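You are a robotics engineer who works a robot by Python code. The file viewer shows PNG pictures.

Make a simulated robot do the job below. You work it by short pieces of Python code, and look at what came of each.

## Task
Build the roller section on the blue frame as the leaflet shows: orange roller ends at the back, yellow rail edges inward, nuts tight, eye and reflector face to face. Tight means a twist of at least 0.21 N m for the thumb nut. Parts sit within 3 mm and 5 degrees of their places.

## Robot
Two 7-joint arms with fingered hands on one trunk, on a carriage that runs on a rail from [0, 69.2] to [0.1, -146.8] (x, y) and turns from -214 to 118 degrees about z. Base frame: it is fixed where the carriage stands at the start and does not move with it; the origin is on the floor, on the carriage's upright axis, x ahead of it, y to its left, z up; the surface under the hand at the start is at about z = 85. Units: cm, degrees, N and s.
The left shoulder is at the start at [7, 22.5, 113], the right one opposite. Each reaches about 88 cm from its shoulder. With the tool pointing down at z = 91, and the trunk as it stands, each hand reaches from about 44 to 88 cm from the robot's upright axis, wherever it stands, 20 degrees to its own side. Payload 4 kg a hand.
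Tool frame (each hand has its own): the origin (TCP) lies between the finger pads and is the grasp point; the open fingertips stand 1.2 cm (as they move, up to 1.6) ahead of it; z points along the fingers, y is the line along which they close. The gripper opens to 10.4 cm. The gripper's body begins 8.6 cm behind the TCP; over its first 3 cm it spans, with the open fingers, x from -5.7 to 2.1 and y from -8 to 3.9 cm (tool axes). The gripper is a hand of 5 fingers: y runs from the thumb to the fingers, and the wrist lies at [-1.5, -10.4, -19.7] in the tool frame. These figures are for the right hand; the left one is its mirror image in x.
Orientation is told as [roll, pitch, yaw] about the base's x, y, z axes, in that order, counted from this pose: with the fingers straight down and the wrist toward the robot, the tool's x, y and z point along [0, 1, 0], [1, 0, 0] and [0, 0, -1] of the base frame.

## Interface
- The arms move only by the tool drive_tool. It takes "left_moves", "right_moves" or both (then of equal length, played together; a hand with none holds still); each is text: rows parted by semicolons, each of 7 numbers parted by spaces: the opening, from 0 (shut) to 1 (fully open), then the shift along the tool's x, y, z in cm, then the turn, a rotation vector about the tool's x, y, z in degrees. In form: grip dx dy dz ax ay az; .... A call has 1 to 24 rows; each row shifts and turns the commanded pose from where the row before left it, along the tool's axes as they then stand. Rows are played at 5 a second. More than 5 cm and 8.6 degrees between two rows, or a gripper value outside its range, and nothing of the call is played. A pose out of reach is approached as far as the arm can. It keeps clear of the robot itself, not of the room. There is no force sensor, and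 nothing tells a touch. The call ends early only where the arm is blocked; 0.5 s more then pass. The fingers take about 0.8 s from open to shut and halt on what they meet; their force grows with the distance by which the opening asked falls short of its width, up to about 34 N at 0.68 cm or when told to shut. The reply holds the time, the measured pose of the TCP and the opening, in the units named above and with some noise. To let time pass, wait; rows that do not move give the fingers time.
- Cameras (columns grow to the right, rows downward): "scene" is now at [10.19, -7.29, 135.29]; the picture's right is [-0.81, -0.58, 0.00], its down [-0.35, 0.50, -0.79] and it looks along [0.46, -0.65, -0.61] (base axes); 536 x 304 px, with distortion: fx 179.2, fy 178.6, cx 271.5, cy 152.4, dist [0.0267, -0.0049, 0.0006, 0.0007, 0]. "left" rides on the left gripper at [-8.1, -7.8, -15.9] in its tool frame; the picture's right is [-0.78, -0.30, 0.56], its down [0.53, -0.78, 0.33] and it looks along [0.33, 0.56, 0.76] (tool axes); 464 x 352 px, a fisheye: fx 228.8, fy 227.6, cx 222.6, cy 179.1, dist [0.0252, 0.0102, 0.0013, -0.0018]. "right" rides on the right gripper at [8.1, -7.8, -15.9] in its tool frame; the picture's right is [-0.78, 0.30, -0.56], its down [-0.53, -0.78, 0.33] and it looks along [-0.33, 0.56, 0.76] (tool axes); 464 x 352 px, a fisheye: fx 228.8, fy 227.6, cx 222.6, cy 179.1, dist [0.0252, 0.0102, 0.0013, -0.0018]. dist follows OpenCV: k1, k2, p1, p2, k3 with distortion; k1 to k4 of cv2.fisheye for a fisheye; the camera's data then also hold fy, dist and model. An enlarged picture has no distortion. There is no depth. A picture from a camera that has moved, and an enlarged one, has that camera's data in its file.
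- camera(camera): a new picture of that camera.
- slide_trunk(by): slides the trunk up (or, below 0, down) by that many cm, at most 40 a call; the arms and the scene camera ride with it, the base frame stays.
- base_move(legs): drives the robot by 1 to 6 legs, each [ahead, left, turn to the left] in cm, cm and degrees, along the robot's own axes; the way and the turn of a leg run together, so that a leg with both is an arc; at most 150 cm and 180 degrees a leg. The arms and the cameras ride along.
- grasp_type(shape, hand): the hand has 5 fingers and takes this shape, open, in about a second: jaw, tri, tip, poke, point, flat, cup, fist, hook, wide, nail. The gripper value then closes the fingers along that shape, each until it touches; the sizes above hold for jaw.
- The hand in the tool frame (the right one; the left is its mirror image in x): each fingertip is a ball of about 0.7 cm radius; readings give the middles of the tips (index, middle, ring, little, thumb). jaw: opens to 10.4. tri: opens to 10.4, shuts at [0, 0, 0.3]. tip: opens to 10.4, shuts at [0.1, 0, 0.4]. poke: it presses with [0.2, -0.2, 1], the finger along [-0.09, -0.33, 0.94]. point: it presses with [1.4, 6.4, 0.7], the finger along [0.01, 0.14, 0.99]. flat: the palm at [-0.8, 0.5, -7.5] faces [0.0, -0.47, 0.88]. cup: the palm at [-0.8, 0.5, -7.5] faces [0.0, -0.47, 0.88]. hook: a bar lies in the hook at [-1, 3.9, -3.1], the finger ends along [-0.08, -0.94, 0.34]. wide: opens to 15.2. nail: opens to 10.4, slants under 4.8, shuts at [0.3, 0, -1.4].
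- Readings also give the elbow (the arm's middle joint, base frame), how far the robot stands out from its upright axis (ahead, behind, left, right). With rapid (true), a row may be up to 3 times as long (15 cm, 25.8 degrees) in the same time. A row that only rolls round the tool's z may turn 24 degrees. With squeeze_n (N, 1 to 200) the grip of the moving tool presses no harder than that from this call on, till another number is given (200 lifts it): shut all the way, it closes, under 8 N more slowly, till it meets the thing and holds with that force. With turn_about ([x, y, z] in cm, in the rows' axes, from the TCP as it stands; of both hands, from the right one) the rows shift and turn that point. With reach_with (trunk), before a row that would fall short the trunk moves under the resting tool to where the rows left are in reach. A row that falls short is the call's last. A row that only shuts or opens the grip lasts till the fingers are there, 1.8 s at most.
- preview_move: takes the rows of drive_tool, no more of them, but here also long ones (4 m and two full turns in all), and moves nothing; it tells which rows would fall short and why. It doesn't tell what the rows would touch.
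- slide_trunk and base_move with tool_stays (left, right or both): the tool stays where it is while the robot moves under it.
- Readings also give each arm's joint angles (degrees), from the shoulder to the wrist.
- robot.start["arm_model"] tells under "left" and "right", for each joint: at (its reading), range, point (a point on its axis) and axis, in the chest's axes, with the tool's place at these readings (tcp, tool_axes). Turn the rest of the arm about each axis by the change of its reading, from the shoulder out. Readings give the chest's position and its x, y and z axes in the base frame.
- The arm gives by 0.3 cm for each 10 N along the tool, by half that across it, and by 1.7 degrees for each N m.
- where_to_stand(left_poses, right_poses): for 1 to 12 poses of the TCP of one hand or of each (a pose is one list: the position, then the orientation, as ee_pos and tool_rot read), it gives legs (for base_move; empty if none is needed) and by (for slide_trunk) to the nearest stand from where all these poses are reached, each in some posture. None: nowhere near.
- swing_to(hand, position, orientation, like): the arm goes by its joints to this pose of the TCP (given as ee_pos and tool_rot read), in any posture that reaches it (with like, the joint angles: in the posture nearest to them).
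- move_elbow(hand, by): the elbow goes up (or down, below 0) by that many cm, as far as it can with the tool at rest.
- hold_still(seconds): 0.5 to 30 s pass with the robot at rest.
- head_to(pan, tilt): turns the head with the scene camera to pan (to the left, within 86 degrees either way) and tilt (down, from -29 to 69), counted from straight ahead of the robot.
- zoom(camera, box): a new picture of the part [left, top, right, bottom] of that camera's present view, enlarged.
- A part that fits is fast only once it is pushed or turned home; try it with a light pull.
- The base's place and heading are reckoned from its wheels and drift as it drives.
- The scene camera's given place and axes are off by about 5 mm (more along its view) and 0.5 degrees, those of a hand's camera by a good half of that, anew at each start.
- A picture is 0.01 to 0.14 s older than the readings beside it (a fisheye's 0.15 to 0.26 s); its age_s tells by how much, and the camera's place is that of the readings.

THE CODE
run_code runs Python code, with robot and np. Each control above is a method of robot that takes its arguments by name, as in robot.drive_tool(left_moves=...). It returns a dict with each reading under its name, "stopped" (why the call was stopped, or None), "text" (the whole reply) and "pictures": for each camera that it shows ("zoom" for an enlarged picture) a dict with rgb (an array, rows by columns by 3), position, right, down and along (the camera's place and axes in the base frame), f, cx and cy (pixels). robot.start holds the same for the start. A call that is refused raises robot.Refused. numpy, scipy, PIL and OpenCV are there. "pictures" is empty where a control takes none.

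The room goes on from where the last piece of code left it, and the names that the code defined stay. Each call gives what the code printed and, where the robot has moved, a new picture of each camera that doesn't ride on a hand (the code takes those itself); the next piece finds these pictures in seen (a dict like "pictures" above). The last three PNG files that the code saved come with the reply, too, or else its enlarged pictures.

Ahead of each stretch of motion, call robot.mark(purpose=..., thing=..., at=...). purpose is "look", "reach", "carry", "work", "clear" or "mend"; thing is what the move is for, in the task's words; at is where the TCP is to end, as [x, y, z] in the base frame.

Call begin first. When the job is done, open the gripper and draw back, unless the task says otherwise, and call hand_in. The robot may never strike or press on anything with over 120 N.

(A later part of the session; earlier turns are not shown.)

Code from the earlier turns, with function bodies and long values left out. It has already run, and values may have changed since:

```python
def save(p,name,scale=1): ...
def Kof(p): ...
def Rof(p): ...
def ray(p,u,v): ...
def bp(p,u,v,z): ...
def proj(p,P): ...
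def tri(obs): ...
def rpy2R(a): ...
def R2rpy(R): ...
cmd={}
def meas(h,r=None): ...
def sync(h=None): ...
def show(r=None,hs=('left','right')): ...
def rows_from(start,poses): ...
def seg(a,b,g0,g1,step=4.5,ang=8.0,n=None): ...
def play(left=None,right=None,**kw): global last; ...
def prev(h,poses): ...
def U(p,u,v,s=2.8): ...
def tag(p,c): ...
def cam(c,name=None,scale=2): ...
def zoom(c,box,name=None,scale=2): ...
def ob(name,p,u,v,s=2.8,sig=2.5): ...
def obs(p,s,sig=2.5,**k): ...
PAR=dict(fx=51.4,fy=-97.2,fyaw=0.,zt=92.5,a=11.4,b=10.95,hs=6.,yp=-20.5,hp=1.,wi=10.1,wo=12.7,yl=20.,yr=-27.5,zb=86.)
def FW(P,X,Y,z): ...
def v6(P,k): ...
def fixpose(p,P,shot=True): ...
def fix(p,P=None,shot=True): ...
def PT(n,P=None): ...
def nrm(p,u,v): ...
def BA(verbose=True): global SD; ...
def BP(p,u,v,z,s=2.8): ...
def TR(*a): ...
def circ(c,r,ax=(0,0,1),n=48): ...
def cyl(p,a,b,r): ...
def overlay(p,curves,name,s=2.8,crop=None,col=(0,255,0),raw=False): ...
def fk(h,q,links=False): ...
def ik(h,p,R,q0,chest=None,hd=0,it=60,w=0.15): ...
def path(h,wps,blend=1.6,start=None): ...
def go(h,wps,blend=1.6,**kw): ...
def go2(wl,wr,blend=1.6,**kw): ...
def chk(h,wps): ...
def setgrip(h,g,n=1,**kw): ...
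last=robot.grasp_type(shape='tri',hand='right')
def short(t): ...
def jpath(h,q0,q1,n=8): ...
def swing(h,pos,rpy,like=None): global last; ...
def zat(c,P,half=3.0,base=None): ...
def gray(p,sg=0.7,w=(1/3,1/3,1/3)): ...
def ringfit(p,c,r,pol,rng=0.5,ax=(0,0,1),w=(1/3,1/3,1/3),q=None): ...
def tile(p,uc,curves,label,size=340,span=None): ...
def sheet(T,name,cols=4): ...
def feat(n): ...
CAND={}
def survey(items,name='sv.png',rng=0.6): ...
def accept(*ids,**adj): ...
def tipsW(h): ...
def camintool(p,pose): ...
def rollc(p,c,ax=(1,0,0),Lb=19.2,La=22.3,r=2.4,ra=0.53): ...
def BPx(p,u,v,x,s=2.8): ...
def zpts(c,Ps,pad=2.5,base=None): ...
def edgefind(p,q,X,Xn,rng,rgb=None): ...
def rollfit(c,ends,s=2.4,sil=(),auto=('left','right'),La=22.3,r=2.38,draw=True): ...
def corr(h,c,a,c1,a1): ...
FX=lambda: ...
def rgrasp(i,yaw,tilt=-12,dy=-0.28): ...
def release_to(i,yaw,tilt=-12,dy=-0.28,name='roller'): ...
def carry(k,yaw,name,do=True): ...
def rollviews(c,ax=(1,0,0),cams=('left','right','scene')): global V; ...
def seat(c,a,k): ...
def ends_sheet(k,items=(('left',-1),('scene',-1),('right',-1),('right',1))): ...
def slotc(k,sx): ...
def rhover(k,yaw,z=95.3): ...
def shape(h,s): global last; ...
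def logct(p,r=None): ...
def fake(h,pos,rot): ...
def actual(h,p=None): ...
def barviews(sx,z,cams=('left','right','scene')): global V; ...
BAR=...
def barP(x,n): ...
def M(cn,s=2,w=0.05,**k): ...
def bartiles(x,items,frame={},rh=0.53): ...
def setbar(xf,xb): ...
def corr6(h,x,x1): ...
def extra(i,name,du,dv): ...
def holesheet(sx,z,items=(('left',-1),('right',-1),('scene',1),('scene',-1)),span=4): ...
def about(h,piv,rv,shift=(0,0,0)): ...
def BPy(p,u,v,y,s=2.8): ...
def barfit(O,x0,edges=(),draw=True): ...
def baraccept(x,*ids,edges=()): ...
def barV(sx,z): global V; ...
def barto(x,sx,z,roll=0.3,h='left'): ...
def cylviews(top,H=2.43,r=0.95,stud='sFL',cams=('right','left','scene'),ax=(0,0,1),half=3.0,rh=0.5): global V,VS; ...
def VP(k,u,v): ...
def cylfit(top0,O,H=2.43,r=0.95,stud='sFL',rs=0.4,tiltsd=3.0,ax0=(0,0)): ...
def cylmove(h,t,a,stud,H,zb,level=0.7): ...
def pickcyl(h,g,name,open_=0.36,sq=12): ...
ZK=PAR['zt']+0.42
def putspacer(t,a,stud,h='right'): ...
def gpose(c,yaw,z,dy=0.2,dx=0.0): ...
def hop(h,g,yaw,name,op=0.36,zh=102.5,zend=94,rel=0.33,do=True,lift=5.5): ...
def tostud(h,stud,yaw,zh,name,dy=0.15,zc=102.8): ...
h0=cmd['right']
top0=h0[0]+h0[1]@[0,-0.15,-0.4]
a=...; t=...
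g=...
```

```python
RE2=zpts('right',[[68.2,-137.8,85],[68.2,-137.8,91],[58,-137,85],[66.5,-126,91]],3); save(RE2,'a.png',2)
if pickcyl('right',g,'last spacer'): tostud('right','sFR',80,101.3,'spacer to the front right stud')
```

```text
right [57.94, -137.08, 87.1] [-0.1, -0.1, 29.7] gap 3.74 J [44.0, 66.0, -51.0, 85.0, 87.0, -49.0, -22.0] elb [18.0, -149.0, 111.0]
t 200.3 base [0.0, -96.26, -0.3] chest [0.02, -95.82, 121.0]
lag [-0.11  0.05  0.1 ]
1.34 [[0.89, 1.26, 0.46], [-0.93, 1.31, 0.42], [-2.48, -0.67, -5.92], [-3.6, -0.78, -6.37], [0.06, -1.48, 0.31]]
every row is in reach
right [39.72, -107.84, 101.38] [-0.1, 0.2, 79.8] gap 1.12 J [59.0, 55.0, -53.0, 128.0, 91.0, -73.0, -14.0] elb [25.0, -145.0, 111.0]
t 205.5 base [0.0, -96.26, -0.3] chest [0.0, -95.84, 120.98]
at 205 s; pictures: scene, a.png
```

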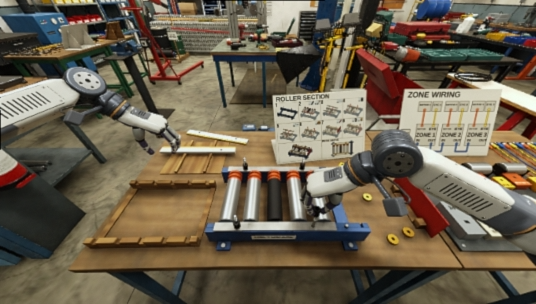

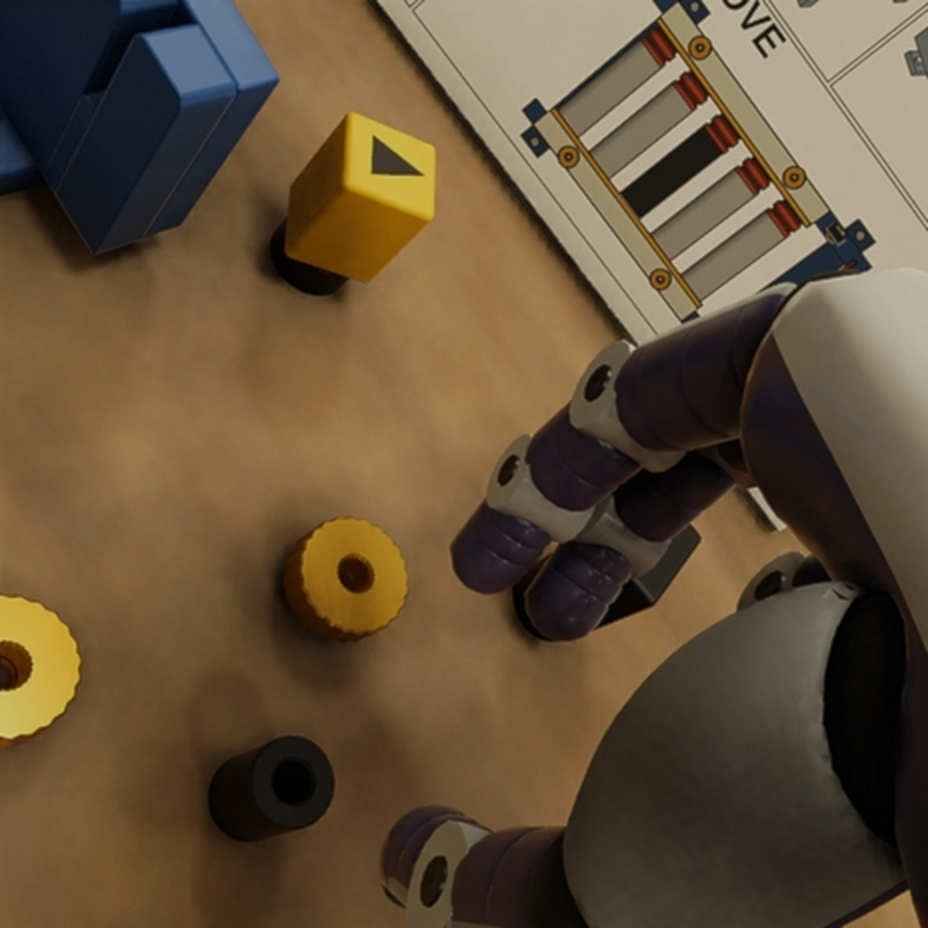

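```python
h0=cmd['right']; top0=h0[0]+h0[1]@[0,-0.15,-0.3]; cylviews(top0,stud='sFR')
```

```text
at 205 s; pictures: sv.png
```

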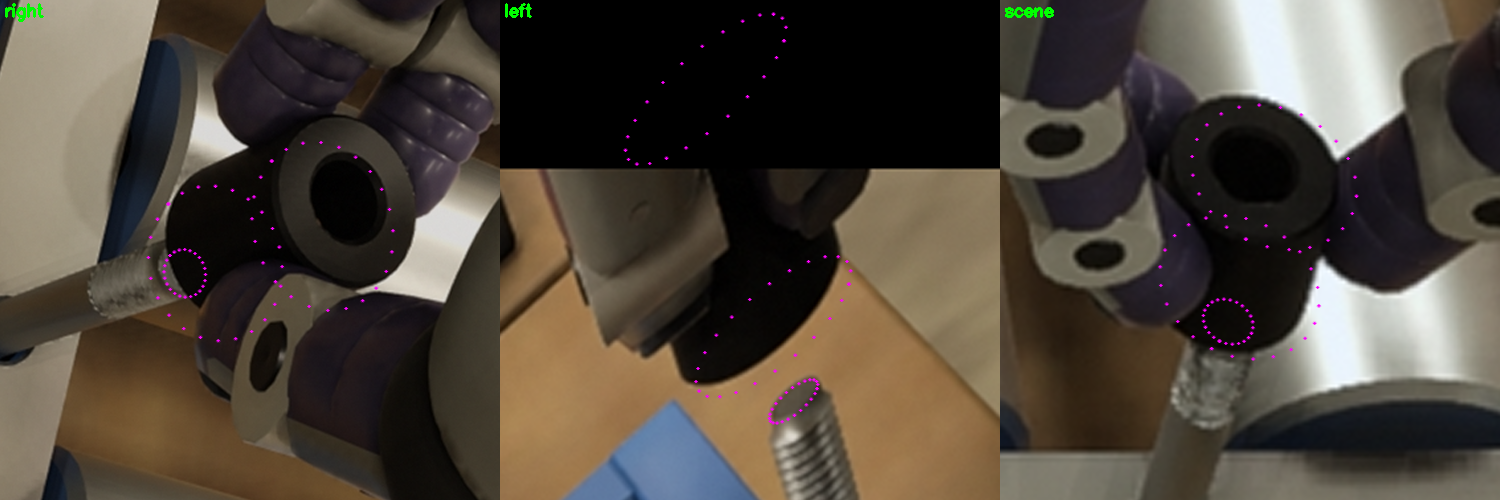

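```python
t,a=cylfit(top0,[('c','right',344,199,0),('rim','right',166,230,2.43),('rim','right',178,190,2.43),('rim','right',183,287,2.43),('sil','right',240,153),('ss','right',50,281),('ss','right',130,253),('ss','right',70,331),('ss','right',140,307),
 ('tip','left',795,398),('rim','left',705,384,2.43),('rim','left',755,362,2.43),('rim','left',810,310,2.43),('rim','left',839,250,2.43),('ss','left',850,470),('ss','left',780,470),
 ('c','scene',1252,169,0),('rim','scene',1235,352,2.43),('rim','scene',1185,333,2.43),('rim','scene',1290,333,2.43),('sil','scene',1318,262),('ss','scene',1150,470),('ss','scene',1214,470),('ss','scene',1177,385),('ss','scene',1240,385)],stud='sFR')
```

```text
top [  39.82 -107.87  101.86] tilt [0.06 1.24] +- [0.04 0.03 0.   0.86 1.01] bottom - stud [0.12 0.14 1.08] max res 2.0
at 205 s; pictures: fit.png
```

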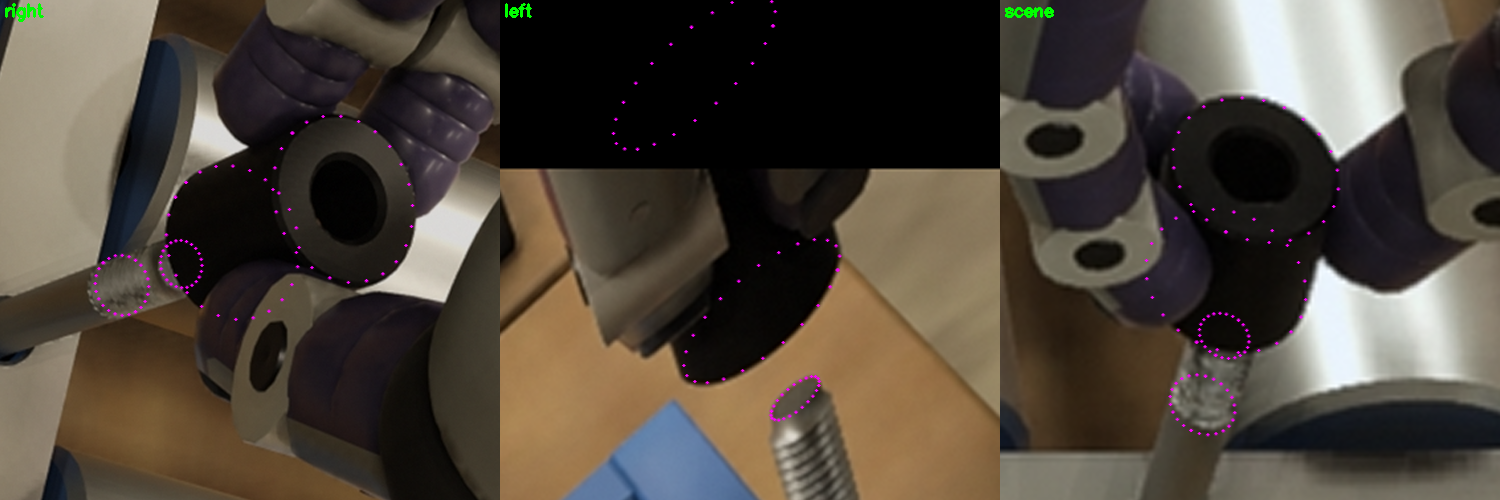

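```python
ok=putspacer(t,a,'sFR'); cylviews(np.r_[PT('sFR')[:2],ZK+2.53],stud='sFR',half=4)
R1c=(PT('r1L')+PT('r1R'))/2+[0.65,0,0]; print(R1c,PT('r1L'),PT('r1R'))
for tilt in(0,-4,-8):
    print(tilt,chk('left',[([R1c[0]-1,R1c[1],98],[0,tilt,0],0.55),([R1c[0],R1c[1],87.78],None,0.55)]).split('\n')[0])
d=PT('r2L')-PT('r2R'); y2=np.degrees(np.arctan2(-d[0],d[1])); R2c=(PT('r2L')+PT('r2R'))/2-0.65*rpy2R([0,0,y2])[:,1]; print(R2c,y2)
print(robot.where_to_stand(left_poses=[[R2c[0],R2c[1],86.1,0,0,y2],[R2c[0],R2c[1],95,0,0,y2]])['text'])
```

```text
lag [-0.02 -0.01  0.06] [[0.87, 1.16, 0.36], [-0.84, 1.19, 0.44], [-2.43, -0.37, -6.68], [-3.72, -0.54, -7.13], [-0.05, -1.48, 0.31]]
lag [ 0.05 -0.01  0.27]
[ 80.2  -61.84  87.85] [ 79.52 -51.05  87.85] [ 79.59 -72.64  87.85]
0 every row is in reach
-4 every row is in reach
-8 every row is in reach
[ 93.19 -67.14  86.06] -15.698168646789549
legs: [[-0.14, 23.12, 0.0], [0.0, 0.0, -60.0]]
by: -10.0
at 209 s; pictures: scene, sv.png
```

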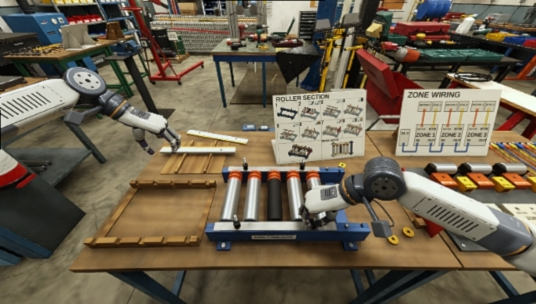

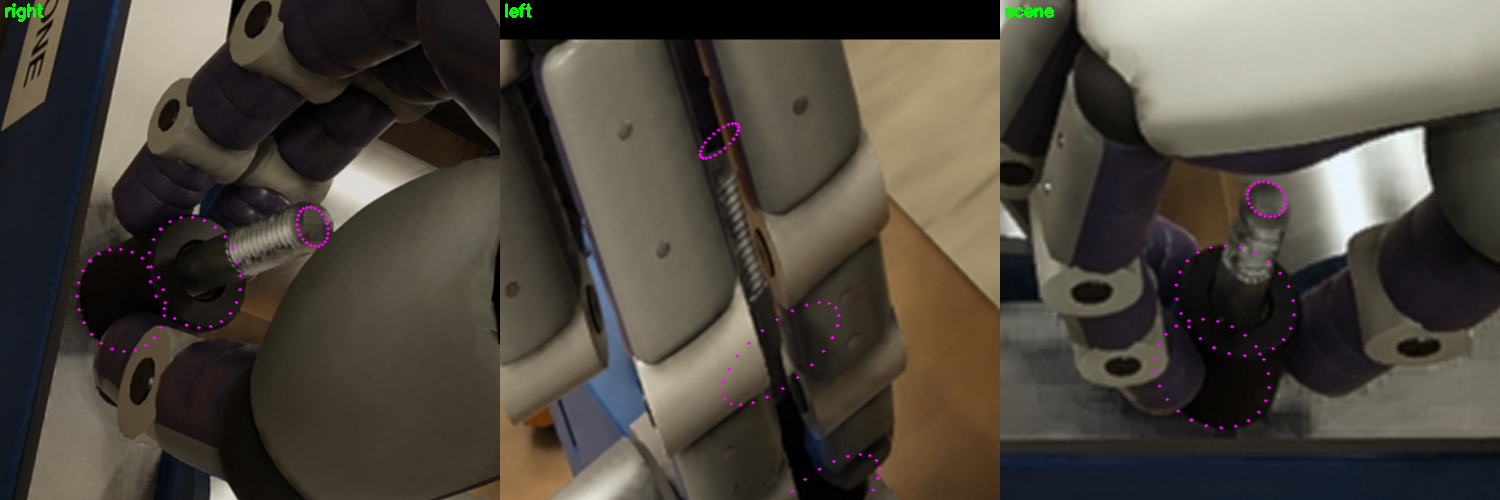

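```python
p=cmd['right'][0].copy()
robot.mark(purpose='clear',thing='front right spacer',at=[55,-134,106]); setgrip('right',0.33)
WR=[(p+[0,0,5.5],None,0.33,2.5),(p+[0.5,-1,8.5],None,0.36,3),([55,-134,106],[0,0,88],0.4)]
g=np.array([R1c[0],R1c[1],87.8])
WL=[([g[0]-2,g[1],101],[0,-3,0],0.55),([g[0],g[1],94],None,0.55,2.5)]
print(short(chk('right',WR)),short(chk('left',WL+[(g,None,0.55)])))
robot.mark(purpose='reach',thing='front guide rail',at=list(g))
go2(WL,WR); show()
```

```text
every row is in reach every row is in reach
left [80.41, -61.79, 94.07] [-0.3, -3.0, -0.2] gap 5.7 J [92.0, 29.0, -120.0, 39.0, 108.0, -34.0, 10.0] elb [38.0, -59.0, 121.0]
right [54.98, -134.22, 106.0] [-0.2, -0.1, 87.9] gap 4.04 J [70.0, 57.0, -47.0, 72.0, 108.0, -101.0, -71.0] elb [25.0, -146.0, 116.0]
t 214.2 base [0.0, -96.26, -0.3] chest [0.08, -95.76, 120.74]
at 214 s; pictures: scene
```

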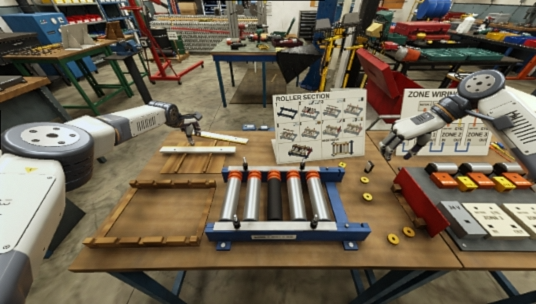

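```python
survey({'left':['r1R','r2R','r2L'],'scene':['r1L','r1R','r2L','r2R'],'right':['r1R']},rng=0.7)
```

```text
0 left r1R off [ 0.24 -0.02] score 6.3
1 left r2R off [0.05 0.02] score 7.1
2 left r2L off [ 0.27 -0.02] score 2.0
3 scene r1L off [0.16 0.01] score 10.6
4 scene r1R off [0.02 0.03] score 10.6
5 scene r2L off [-0.44  0.15] score 5.3
6 scene r2R off [ 0.04 -0.01] score 10.4
7 right r1R off [ 0.12 -0.14] score 8.7
at 214 s; pictures: sv.png
```

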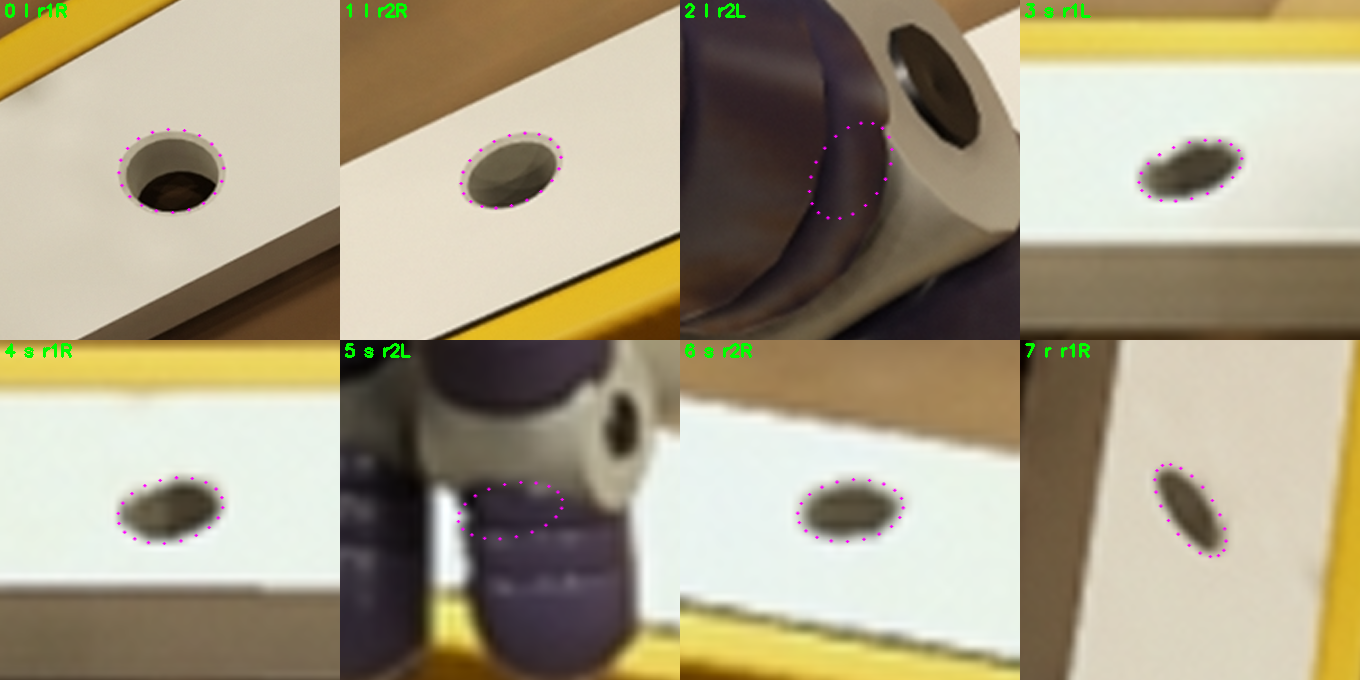

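```python
g=np.array([80.25,R1c[1],87.8])
go('left',[(g+[0,0,2],None,0.52,2.5),(g,None,0.52,1.2)]); show(hs=['left']); print(tipsW('left')[[0,1,4]])
setgrip('left',0,squeeze_n=15); print(last['left_finger_gap'],last['left_fingertips'])
robot.mark(purpose='carry',thing='front guide rail',at=[40.3,-97.3,101])
go('left',[(g+[0,0,2.5],None,0,0.9)]); show(hs=['left']); print(last['left_fingertips'])
Lx=zat('left',g+[0,0,2.5],5); save(Lx,'a.png',1.5)
Sx=zpts('scene',[[74,-44,87],[74,-80,87],[84,-44,92],[84,-80,92]],1); save(Sx,'b.png',2)
```

```text
left [80.5, -61.84, 87.76] [-0.2, -3.0, -0.2] gap 5.45 J [84.0, 26.0, -116.0, 31.0, 109.0, -31.0, 5.0] elb [39.0, -61.0, 117.0]
t 215.6 base [0.0, -96.26, -0.3] chest [0.06, -95.76, 120.74]
[[ 83.98 -62.72  87.56]
 [ 83.92 -60.95  87.53]
 [ 76.99 -61.86  87.25]]
3.33 [[-0.86, 2.4, 0.39], [0.81, 2.39, 0.35], [2.51, -0.73, -6.02], [3.59, -0.77, -6.61], [-0.11, -2.46, 0.33]]
left [80.3, -61.88, 90.28] [-0.2, -3.0, -0.2] gap 3.2 J [88.0, 28.0, -117.0, 36.0, 106.0, -32.0, 9.0] elb [38.0, -59.0, 119.0]
t 218.8 base [0.0, -96.26, -0.3] chest [0.08, -95.75, 120.74]
[[-0.83, 2.3, 0.41], [0.81, 2.39, 0.35], [2.46, -0.45, -6.54], [3.7, -0.55, -7.09], [-0.11, -2.46, 0.33]]
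at 219 s; pictures: scene, a.png, b.png
```

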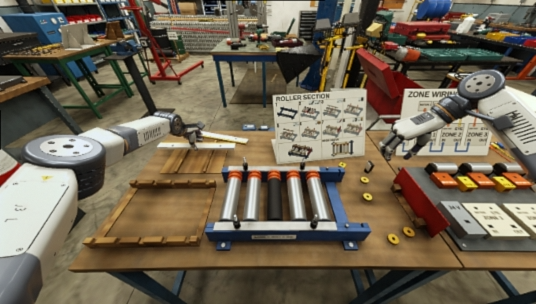

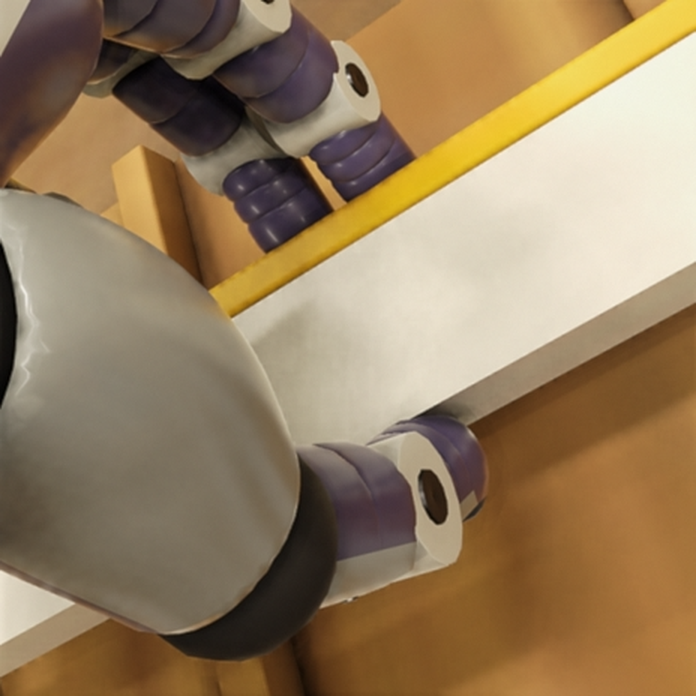

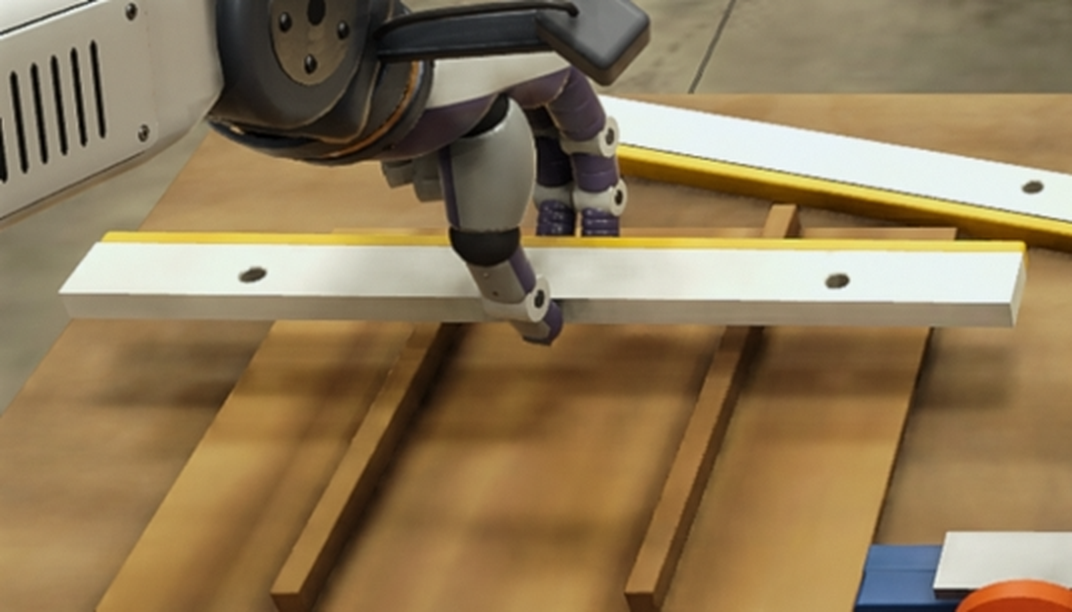

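```python
TF=FW(PAR,-PAR['a'],0,0); TB=FW(PAR,PAR['a'],0,0)
W=[([78,-63,103],None,0,3),([TF[0]+0.65,TF[1],103],[0,-3,0.4],0,3.8),([TF[0]+0.65,TF[1],100.5],None,0,1.5)]
t=short(chk('left',W+[([TF[0]+0.65,TF[1],96],None,0,1.5)])); print(t)
if 'every row' in t: go('left',W); show()
```

```text
every row is in reach
left [40.31, -97.51, 100.43] [-0.2, -2.8, 0.4] gap 3.17 J [113.0, 11.0, -111.0, 130.0, 62.0, -84.0, 125.0] elb [38.0, -69.0, 134.0]
right [55.02, -134.16, 106.1] [-0.2, -0.1, 87.9] gap 4.04 J [70.0, 57.0, -47.0, 72.0, 108.0, -101.0, -71.0] elb [26.0, -146.0, 116.0]
t 223.3 base [0.0, -96.26, -0.3] chest [0.09, -95.83, 120.93]
at 223 s; pictures: scene
```

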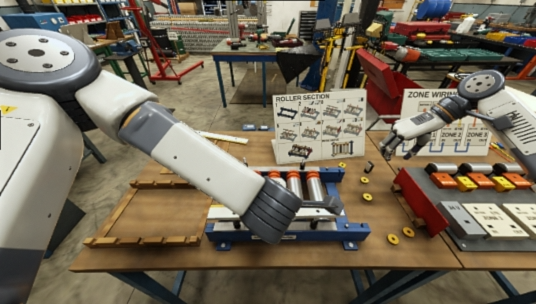

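```python
barviews(-1,100.55)
```

```text
at 223 s; pictures: a.png, b.png, c.png
```

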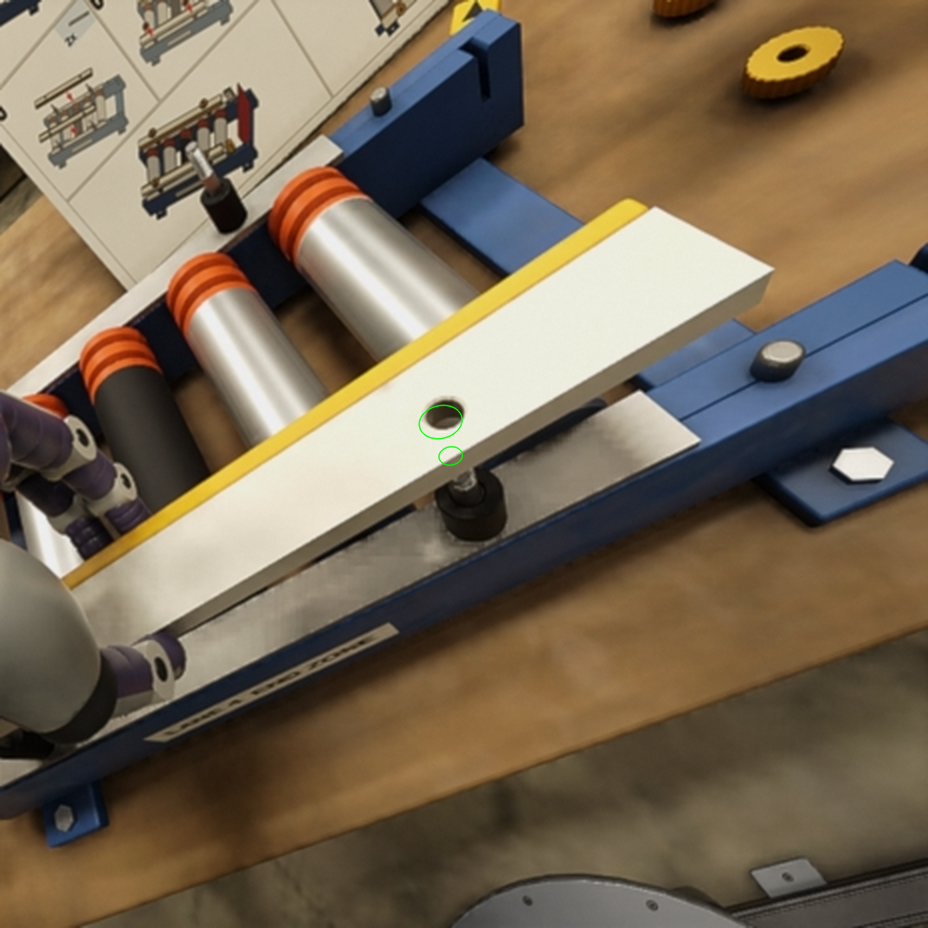

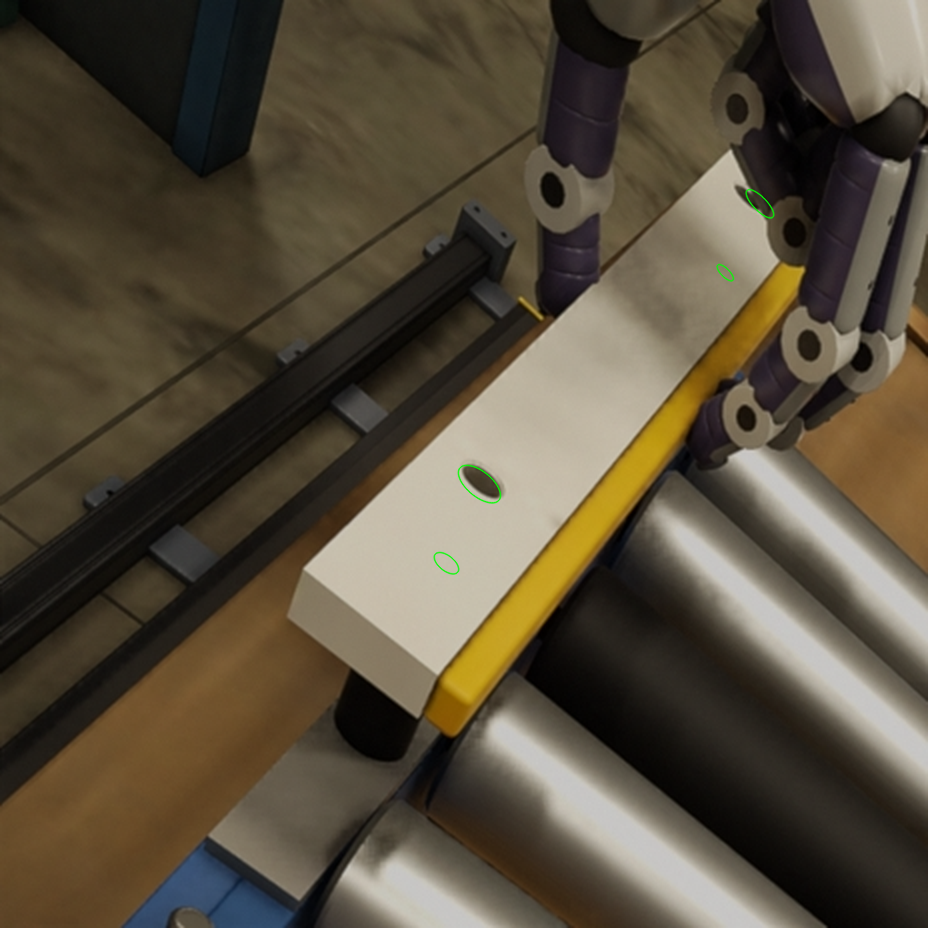

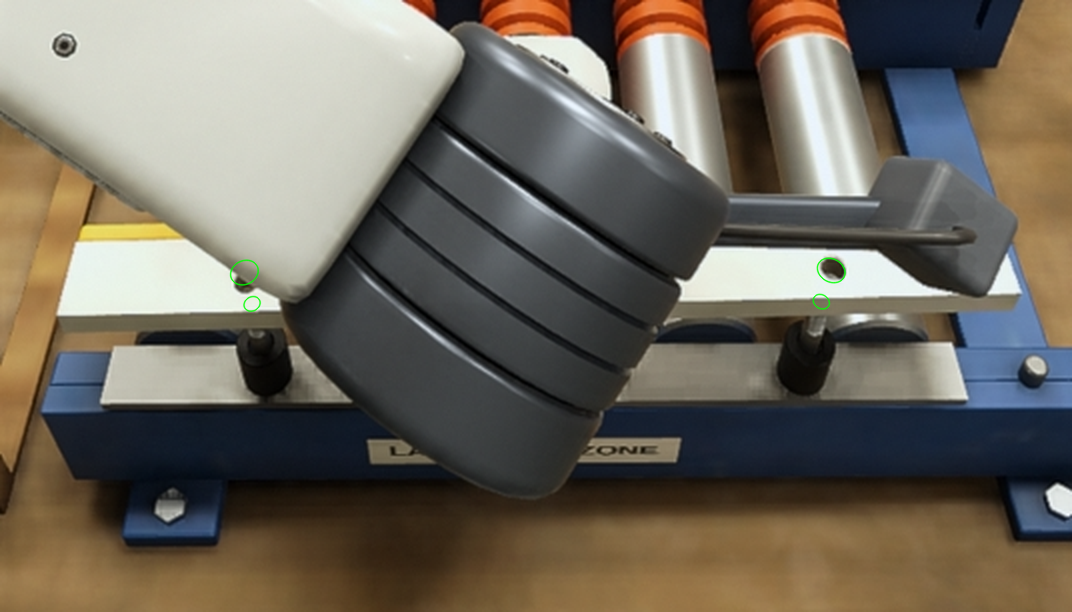

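```python
setbar(-1.2,1.85)
obs(V['left'],2,2,pF=(781,353),boltR=(862,463),pB=(381,93),sBR=(190,147)); obs(V['scene'],2,2,pF=(1035,366),boltL=(171,505),cFLo=(41,410))
BA(False)
x=barfit(M('left',hR=(444,414),RB=(655,207),RF=(774,269))+M('right',hR=(482,482),RF=(306,568),RB=(441,675))+M('scene',hR=(833,268),LB=(77,241),LF=(57,316),RF=(1020,294)),[39.7,-97.3,100.5,0,0,0])
bartiles(x,{'left':['hR','RF'],'right':['hR','hL','RF'],'scene':['hL','hR','LF']},{'left':['pF'],'right':['pF','sBL','sBR']},rh=0.5)
```

```text
res [('hR', 'l', 0.11), ('RB', 'l', 0.04), ('RF', 'l', 0.06), ('hR', 'r', 0.06), ('RF', 'r', 0.07), ('RB', 'r', 0.05), ('hR', 's', 0.1), ('LB', 's', 0.01), ('LF', 's', 0.01), ('RF', 's', 0.16)]
bar [ 39.67 -97.3  100.38  -1.47  -0.42   0.69] holes [ 39.55 -86.52 100.1 ] [  39.8  -108.09  100.66]
at 223 s; pictures: sv.png
```

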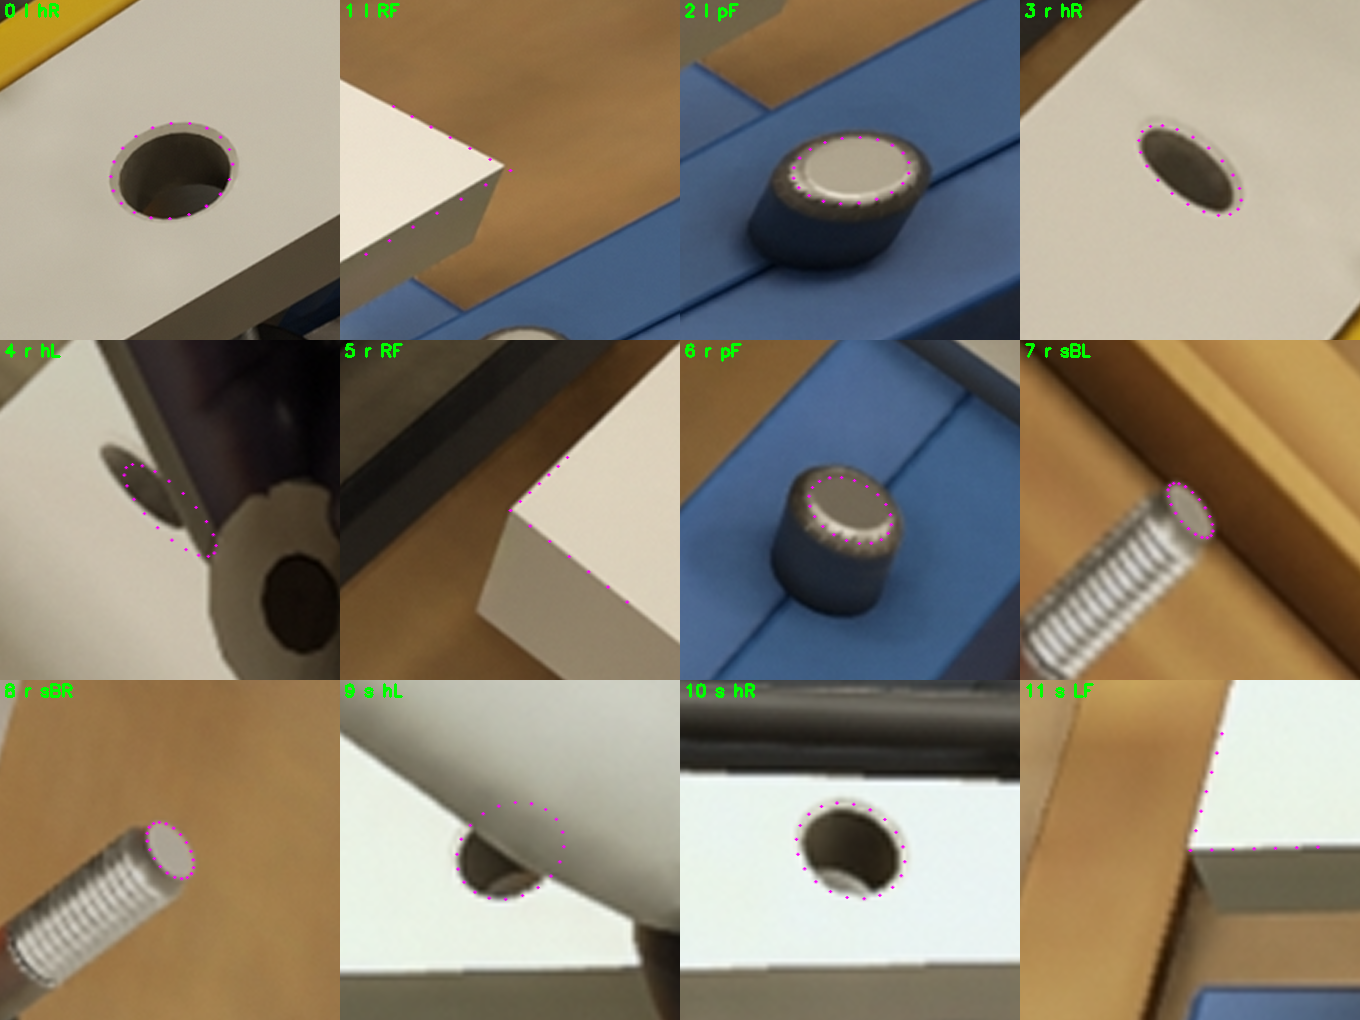

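```python
EDG=[('left',-1.2,0,-16,-3),('left',1.85,0,-16,-2),('right',-1.2,0,-17,12)]
x=baraccept(x,(0,3,0),(1,-5,-5),2,(3,1,-4),(4,-25,-23),5,(6,0,-5),7,8,(9,-3,3),10,(11,-1,0),edges=EDG)
print(PT('sFL'),PT('sFR')); ZS=PAR['zt']+PAR['hs']
```

```text
res [('hR', 'l', 0.03), ('RF', 'l', 0.1), ('hR', 'r', 0.04), ('hL', 'r', 0.02), ('RF', 'r', 0.05), ('hL', 's', 0.03), ('hR', 's', 0.14), ('LF', 's', 0.07)]
bar [ 39.56 -97.4  100.59  -0.76   2.23   1.19] holes [ 39.33 -86.61 100.45] [  39.79 -108.18  100.73]
[ 39.66 -86.49  98.35] [  39.7  -108.07   98.35]
at 223 s; pictures: fit.png
```

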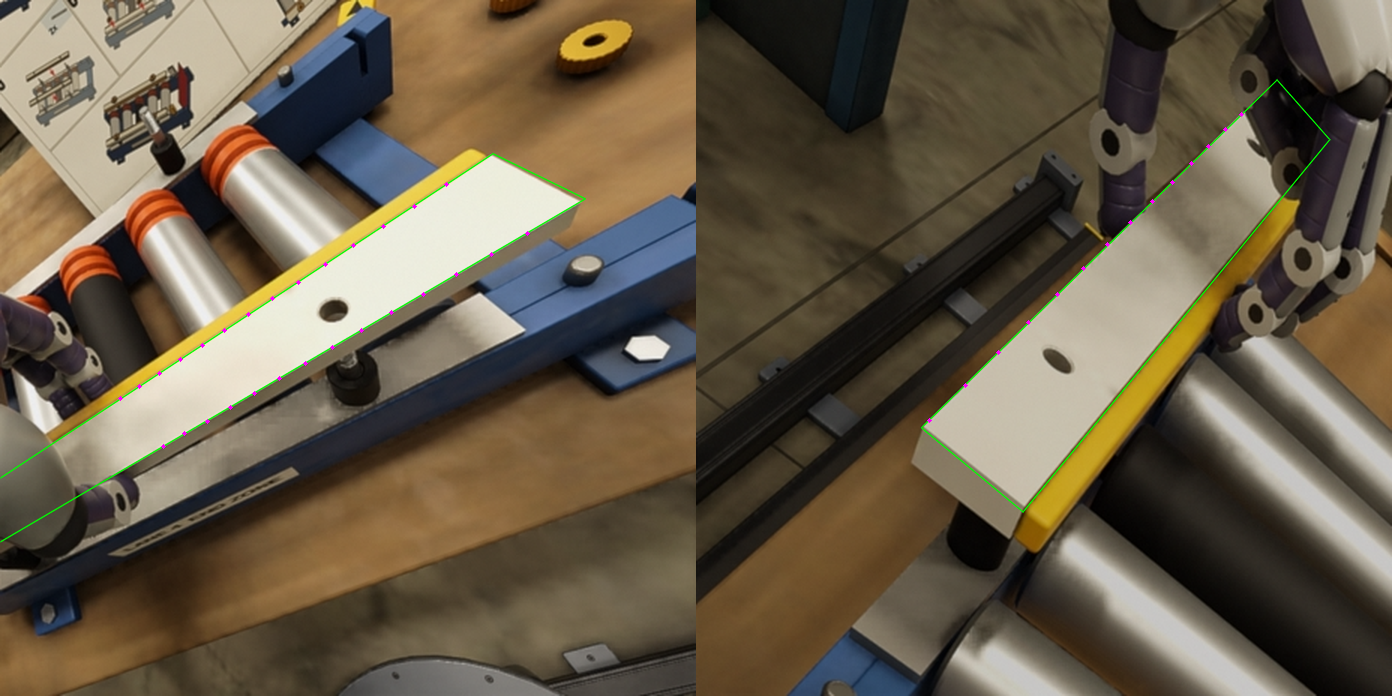

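```python
def setbar(xf,xb,L=17.47):
    BAR.update(LF=(xf,L,0),LB=(xb,L,0),RF=(xf,-L,0),RB=(xb,-L,0))
def OO(*ids):
    O=[]
    for i in ids:
        d=(0,0)
        if isinstance(i,tuple): i,*d=i
        n,p,uc,span=CAND[i]; u=uc+np.array(d)*span/340; O.append((n,p,u[0],u[1],0.03))
    return O
O=OO((0,3,0),(1,-5,-5),(3,1,-4),(4,-25,-23),5,(9,-3,3),10,(11,-1,0))
for xf,xb,L in((-1.2,1.8,17.4),(-1.17,1.8,17.36),(-1.15,1.78,17.32)):
    setbar(xf,xb,L); EDG=[('left',xf,0,-16,-3),('left',xb,0,-16,-2),('right',xf,0,-17,12)]
    x=barfit(O,x,EDG,draw=False)
for n,p,u,v,w in O:
    q=fix(p); d=ray(q,u,v); e=barP(x,n)-q['position']; print(n,p['cam'],e-d*(e@d))
```

```text
res [('hR', 'l', 0.03), ('RF', 'l', 0.03), ('hR', 'r', 0.03), ('hL', 'r', 0.02), ('RF', 'r', 0.02), ('hL', 's', 0.04), ('hR', 's', 0.15), ('LF', 's', 0.01)]
bar [ 39.57 -97.39 100.6   -0.77   0.77   1.2 ] holes [ 39.34 -86.6  100.46] [  39.79 -108.18  100.75]
res [('hR', 'l', 0.02), ('RF', 'l', 0.01), ('hR', 'r', 0.05), ('hL', 'r', 0.05), ('RF', 'r', 0.01), ('hL', 's', 0.02), ('hR', 's', 0.14), ('LF', 's', 0.05)]
bar [ 39.54 -97.4  100.62  -0.77  -0.06   1.22] holes [ 39.31 -86.61 100.47] [  39.77 -108.19  100.76]
res [('hR', 'l', 0.02), ('RF', 'l', 0.03), ('hR', 'r', 0.07), ('hL', 'r', 0.08), ('RF', 'r', 0.02), ('hL', 's', 0.01), ('hR', 's', 0.15), ('LF', 's', 0.1)]
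bar [ 39.52 -97.42 100.64  -0.77  -1.26   1.23] holes [ 39.29 -86.63 100.49] [  39.75 -108.2   100.78]
hR left [-0.02 -0.   -0.01]
RF left [ 0.01  0.02 -0.01]
hR right [-0.07 -0.01  0.  ]
hL right [-0.07  0.    0.03]
RF right [-0.    0.01  0.02]
hL scene [0.01 0.01 0.01]
hR scene [ 0.09 -0.08  0.08]
LF scene [ 0.01 -0.1  -0.03]
at 223 s; pictures: none, as the robot has not moved
```

```python
setbar(-1.19,1.8,17.39); EDG=[('left',-1.19,0,-16,-3),('left',1.8,0,-16,-2),('right',-1.19,0,-17,12)]
O=[(n,p,u,v,0.02 if p['cam']=='scene' else 0.04) for n,p,u,v,w in O]
x=barfit(O,x,EDG,draw=False); x[4]=0.3
p,r=barto(x,-1,ZS+1.12+0.3,0.3); p2,r2=barto(x,-1,ZS+1.12-0.6,0.3); print(p,r)
robot.mark(purpose='carry',thing='guide rail onto the front studs',at=[p[0],p[1],96.2])
go('left',[(p,r,None,0.25),(p2,r2,None,0.2)],blend=1); show(hs=['left']); print('lag',meas('left')[0]-p2)
```

```text
res [('hR', 'l', 0.03), ('RF', 'l', 0.02), ('hR', 'r', 0.04), ('hL', 'r', 0.04), ('RF', 'r', 0.01), ('hL', 's', 0.03), ('hR', 's', 0.15), ('LF', 's', 0.01)]
bar [ 39.55 -97.4  100.61  -0.75   0.55   1.21] holes [ 39.32 -86.61 100.47] [  39.78 -108.18  100.75]
[ 40.46 -97.17  99.66] [ 1.05 -2.98 -0.78]
left [40.37, -97.16, 98.57] [0.8, -2.8, -0.6] gap 3.17 J [112.0, 10.0, -114.0, 130.0, 59.0, -83.0, 125.0] elb [39.0, -69.0, 133.0]
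t 225.5 base [0.0, -96.26, -0.3] chest [0.06, -95.74, 121.04]
lag [-0.09  0.01 -0.19]
at 225 s; pictures: scene
```

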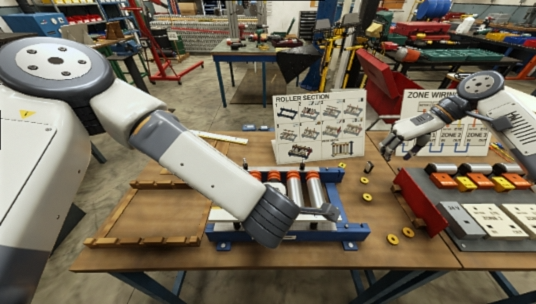

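```python
x1=np.r_[FW(PAR,-PAR['a'],0,ZS+0.52),0.3,0.3,PAR['fyaw']]
bartiles(x1,{'left':['hR'],'right':['hR','hL','RF'],'scene':['hL','hR','LF']},{'right':['pF']},rh=0.5)
```

```text
at 225 s; pictures: sv.png
```

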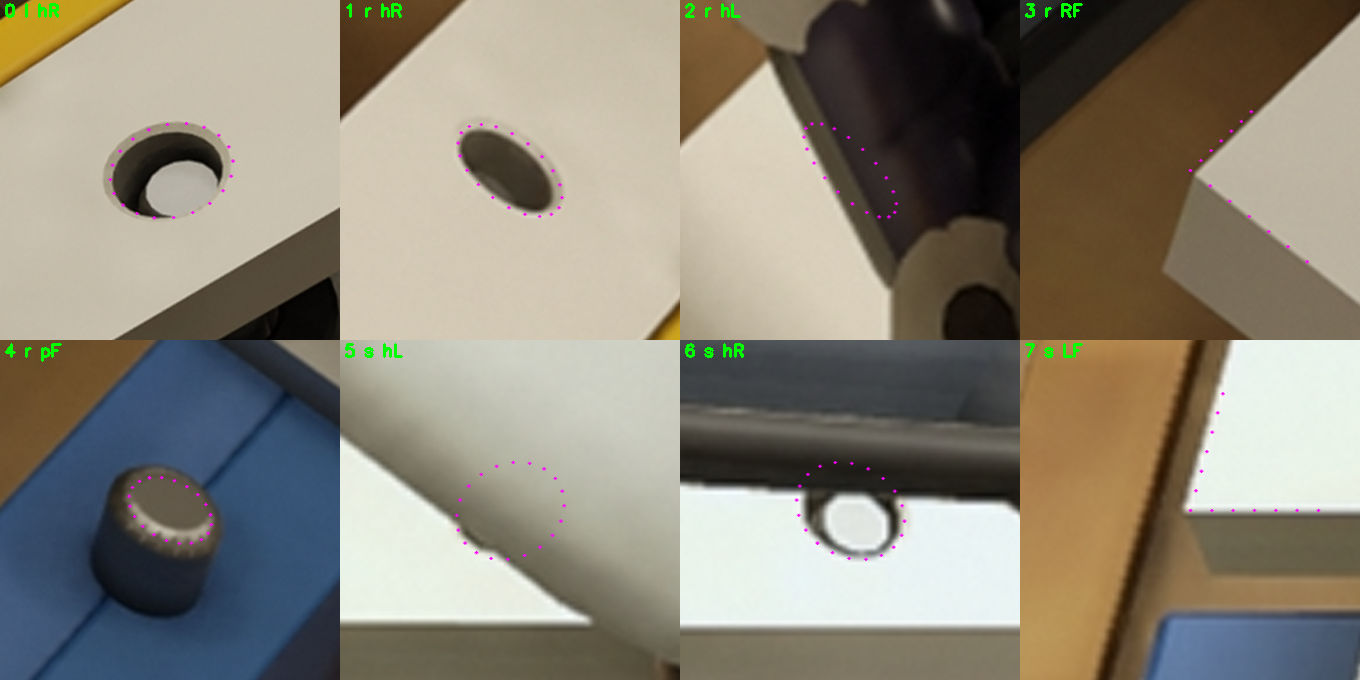

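```python
p=cmd['left'][0]+[0.02,-0.06,0]; p[2]=96.2
go('left',[(cmd['left'][0]+[0.02,-0.06,-0.3],None,None,0.3),(p,None,None,0.45)],blend=1); show(hs=['left']); print('lag',meas('left')[0]-p)
x1=np.r_[FW(PAR,-PAR['a'],0,ZK+3.55),0,0,PAR['fyaw']]
bartiles(x1,{'left':['hR'],'right':['hR','RF'],'scene':['LF']},rh=0.5)
```

```text
left [40.58, -97.19, 96.35] [0.8, -3.0, -0.6] gap 3.17 J [109.0, 9.0, -116.0, 129.0, 55.0, -83.0, 127.0] elb [40.0, -70.0, 131.0]
t 227.2 base [0.0, -96.26, -0.3] chest [-0.04, -95.75, 121.17]
lag [0.1  0.04 0.15]
at 227 s; pictures: scene, sv.png
```

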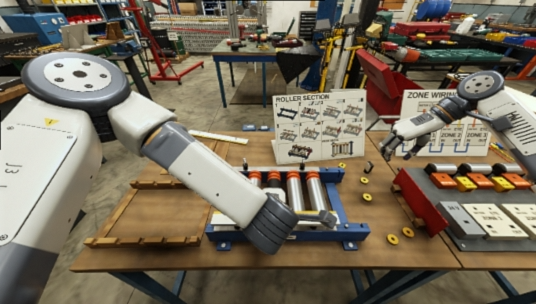

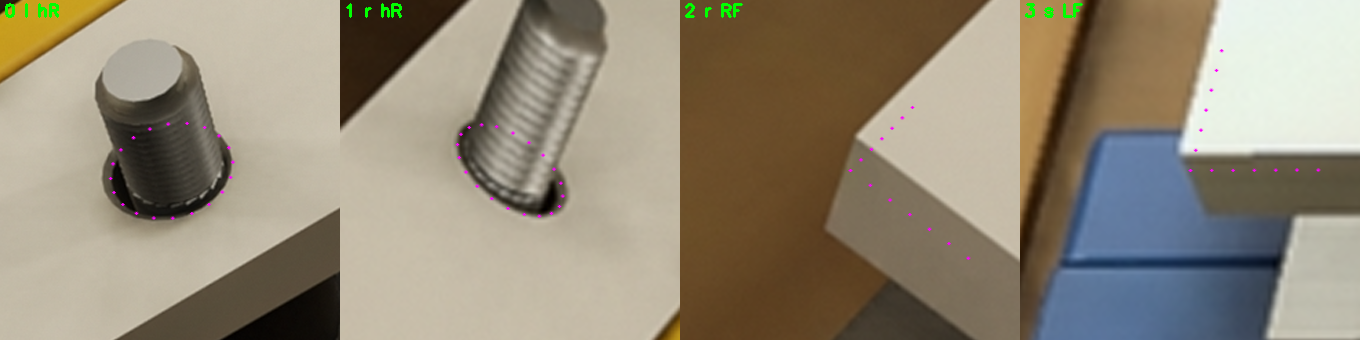

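```python
for yb,hd in((-76,-45),(-76,-55),(-76,-65),(-80,-60),(-84,-60),(-74,-60)):
  for zc in(121,113):
    out=[]
    for tilt in(0,-4):
        q,e,el=ik('left',np.r_[R2c[:2],86.1],rpy2R([0,tilt,y2]),[60,70,-110,40,100,-35,10],chest=[0,yb,zc],hd=hd); out.append((round(e,2),np.round(q).tolist()))
    print(yb,hd,zc,out)
```

```text
-76 -45 121 [(np.float64(0.0), [68.0, 61.0, -84.0, 32.0, 96.0, -37.0, -1.0]), (np.float64(0.0), [67.0, 65.0, -86.0, 39.0, 93.0, -31.0, 5.0])]
-76 -45 113 [(np.float64(0.0), [79.0, 67.0, -87.0, 42.0, 89.0, -45.0, 5.0]), (np.float64(0.0), [78.0, 70.0, -88.0, 48.0, 86.0, -40.0, 11.0])]
-76 -55 121 [(np.float64(0.0), [60.0, 78.0, -85.0, 41.0, 105.0, -33.0, -0.0]), (np.float64(0.0), [59.0, 80.0, -88.0, 47.0, 103.0, -26.0, 4.0])]
-76 -55 113 [(np.float64(0.0), [75.0, 83.0, -88.0, 49.0, 94.0, -42.0, 5.0]), (np.float64(0.0), [74.0, 86.0, -89.0, 54.0, 92.0, -36.0, 10.0])]
-76 -65 121 [(np.float64(0.0), [50.0, 90.0, -93.0, 43.0, 133.0, -26.0, -13.0]), (np.float64(0.0), [57.0, 92.0, -101.0, 48.0, 134.0, -19.0, -12.0])]
-76 -65 113 [(np.float64(0.0), [73.0, 97.0, -95.0, 50.0, 106.0, -38.0, 0.0]), (np.float64(0.0), [74.0, 100.0, -97.0, 55.0, 103.0, -32.0, 4.0])]
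-80 -60 121 [(np.float64(0.0), [45.0, 86.0, -81.0, 39.0, 128.0, -30.0, -16.0]), (np.float64(0.0), [47.0, 88.0, -87.0, 45.0, 132.0, -22.0, -17.0])]
-80 -60 113 [(np.float64(0.0), [71.0, 93.0, -91.0, 47.0, 107.0, -39.0, -5.0]), (np.float64(0.0), [72.0, 96.0, -94.0, 52.0, 107.0, -33.0, -2.0])]
-84 -60 121 [(np.float64(0.0), [30.0, 85.0, -68.0, 33.0, 139.0, -32.0, -28.0]), (np.float64(0.0), [36.0, 89.0, -81.0, 39.0, 151.0, -24.0, -33.0])]
-84 -60 113 [(np.float64(0.0), [72.0, 94.0, -94.0, 42.0, 117.0, -40.0, -15.0]), (np.float64(0.0), [75.0, 97.0, -99.0, 48.0, 117.0, -34.0, -13.0])]
-74 -60 121 [(np.float64(0.0), [56.0, 83.0, -87.0, 44.0, 109.0, -30.0, 1.0]), (np.float64(0.0), [56.0, 86.0, -89.0, 49.0, 107.0, -23.0, 6.0])]
-74 -60 113 [(np.float64(0.0), [74.0, 90.0, -90.0, 51.0, 96.0, -41.0, 7.0]), (np.float64(0.0), [73.0, 92.0, -91.0, 56.0, 93.0, -35.0, 12.0])]
at 227 s; pictures: none, as the robot has not moved
```

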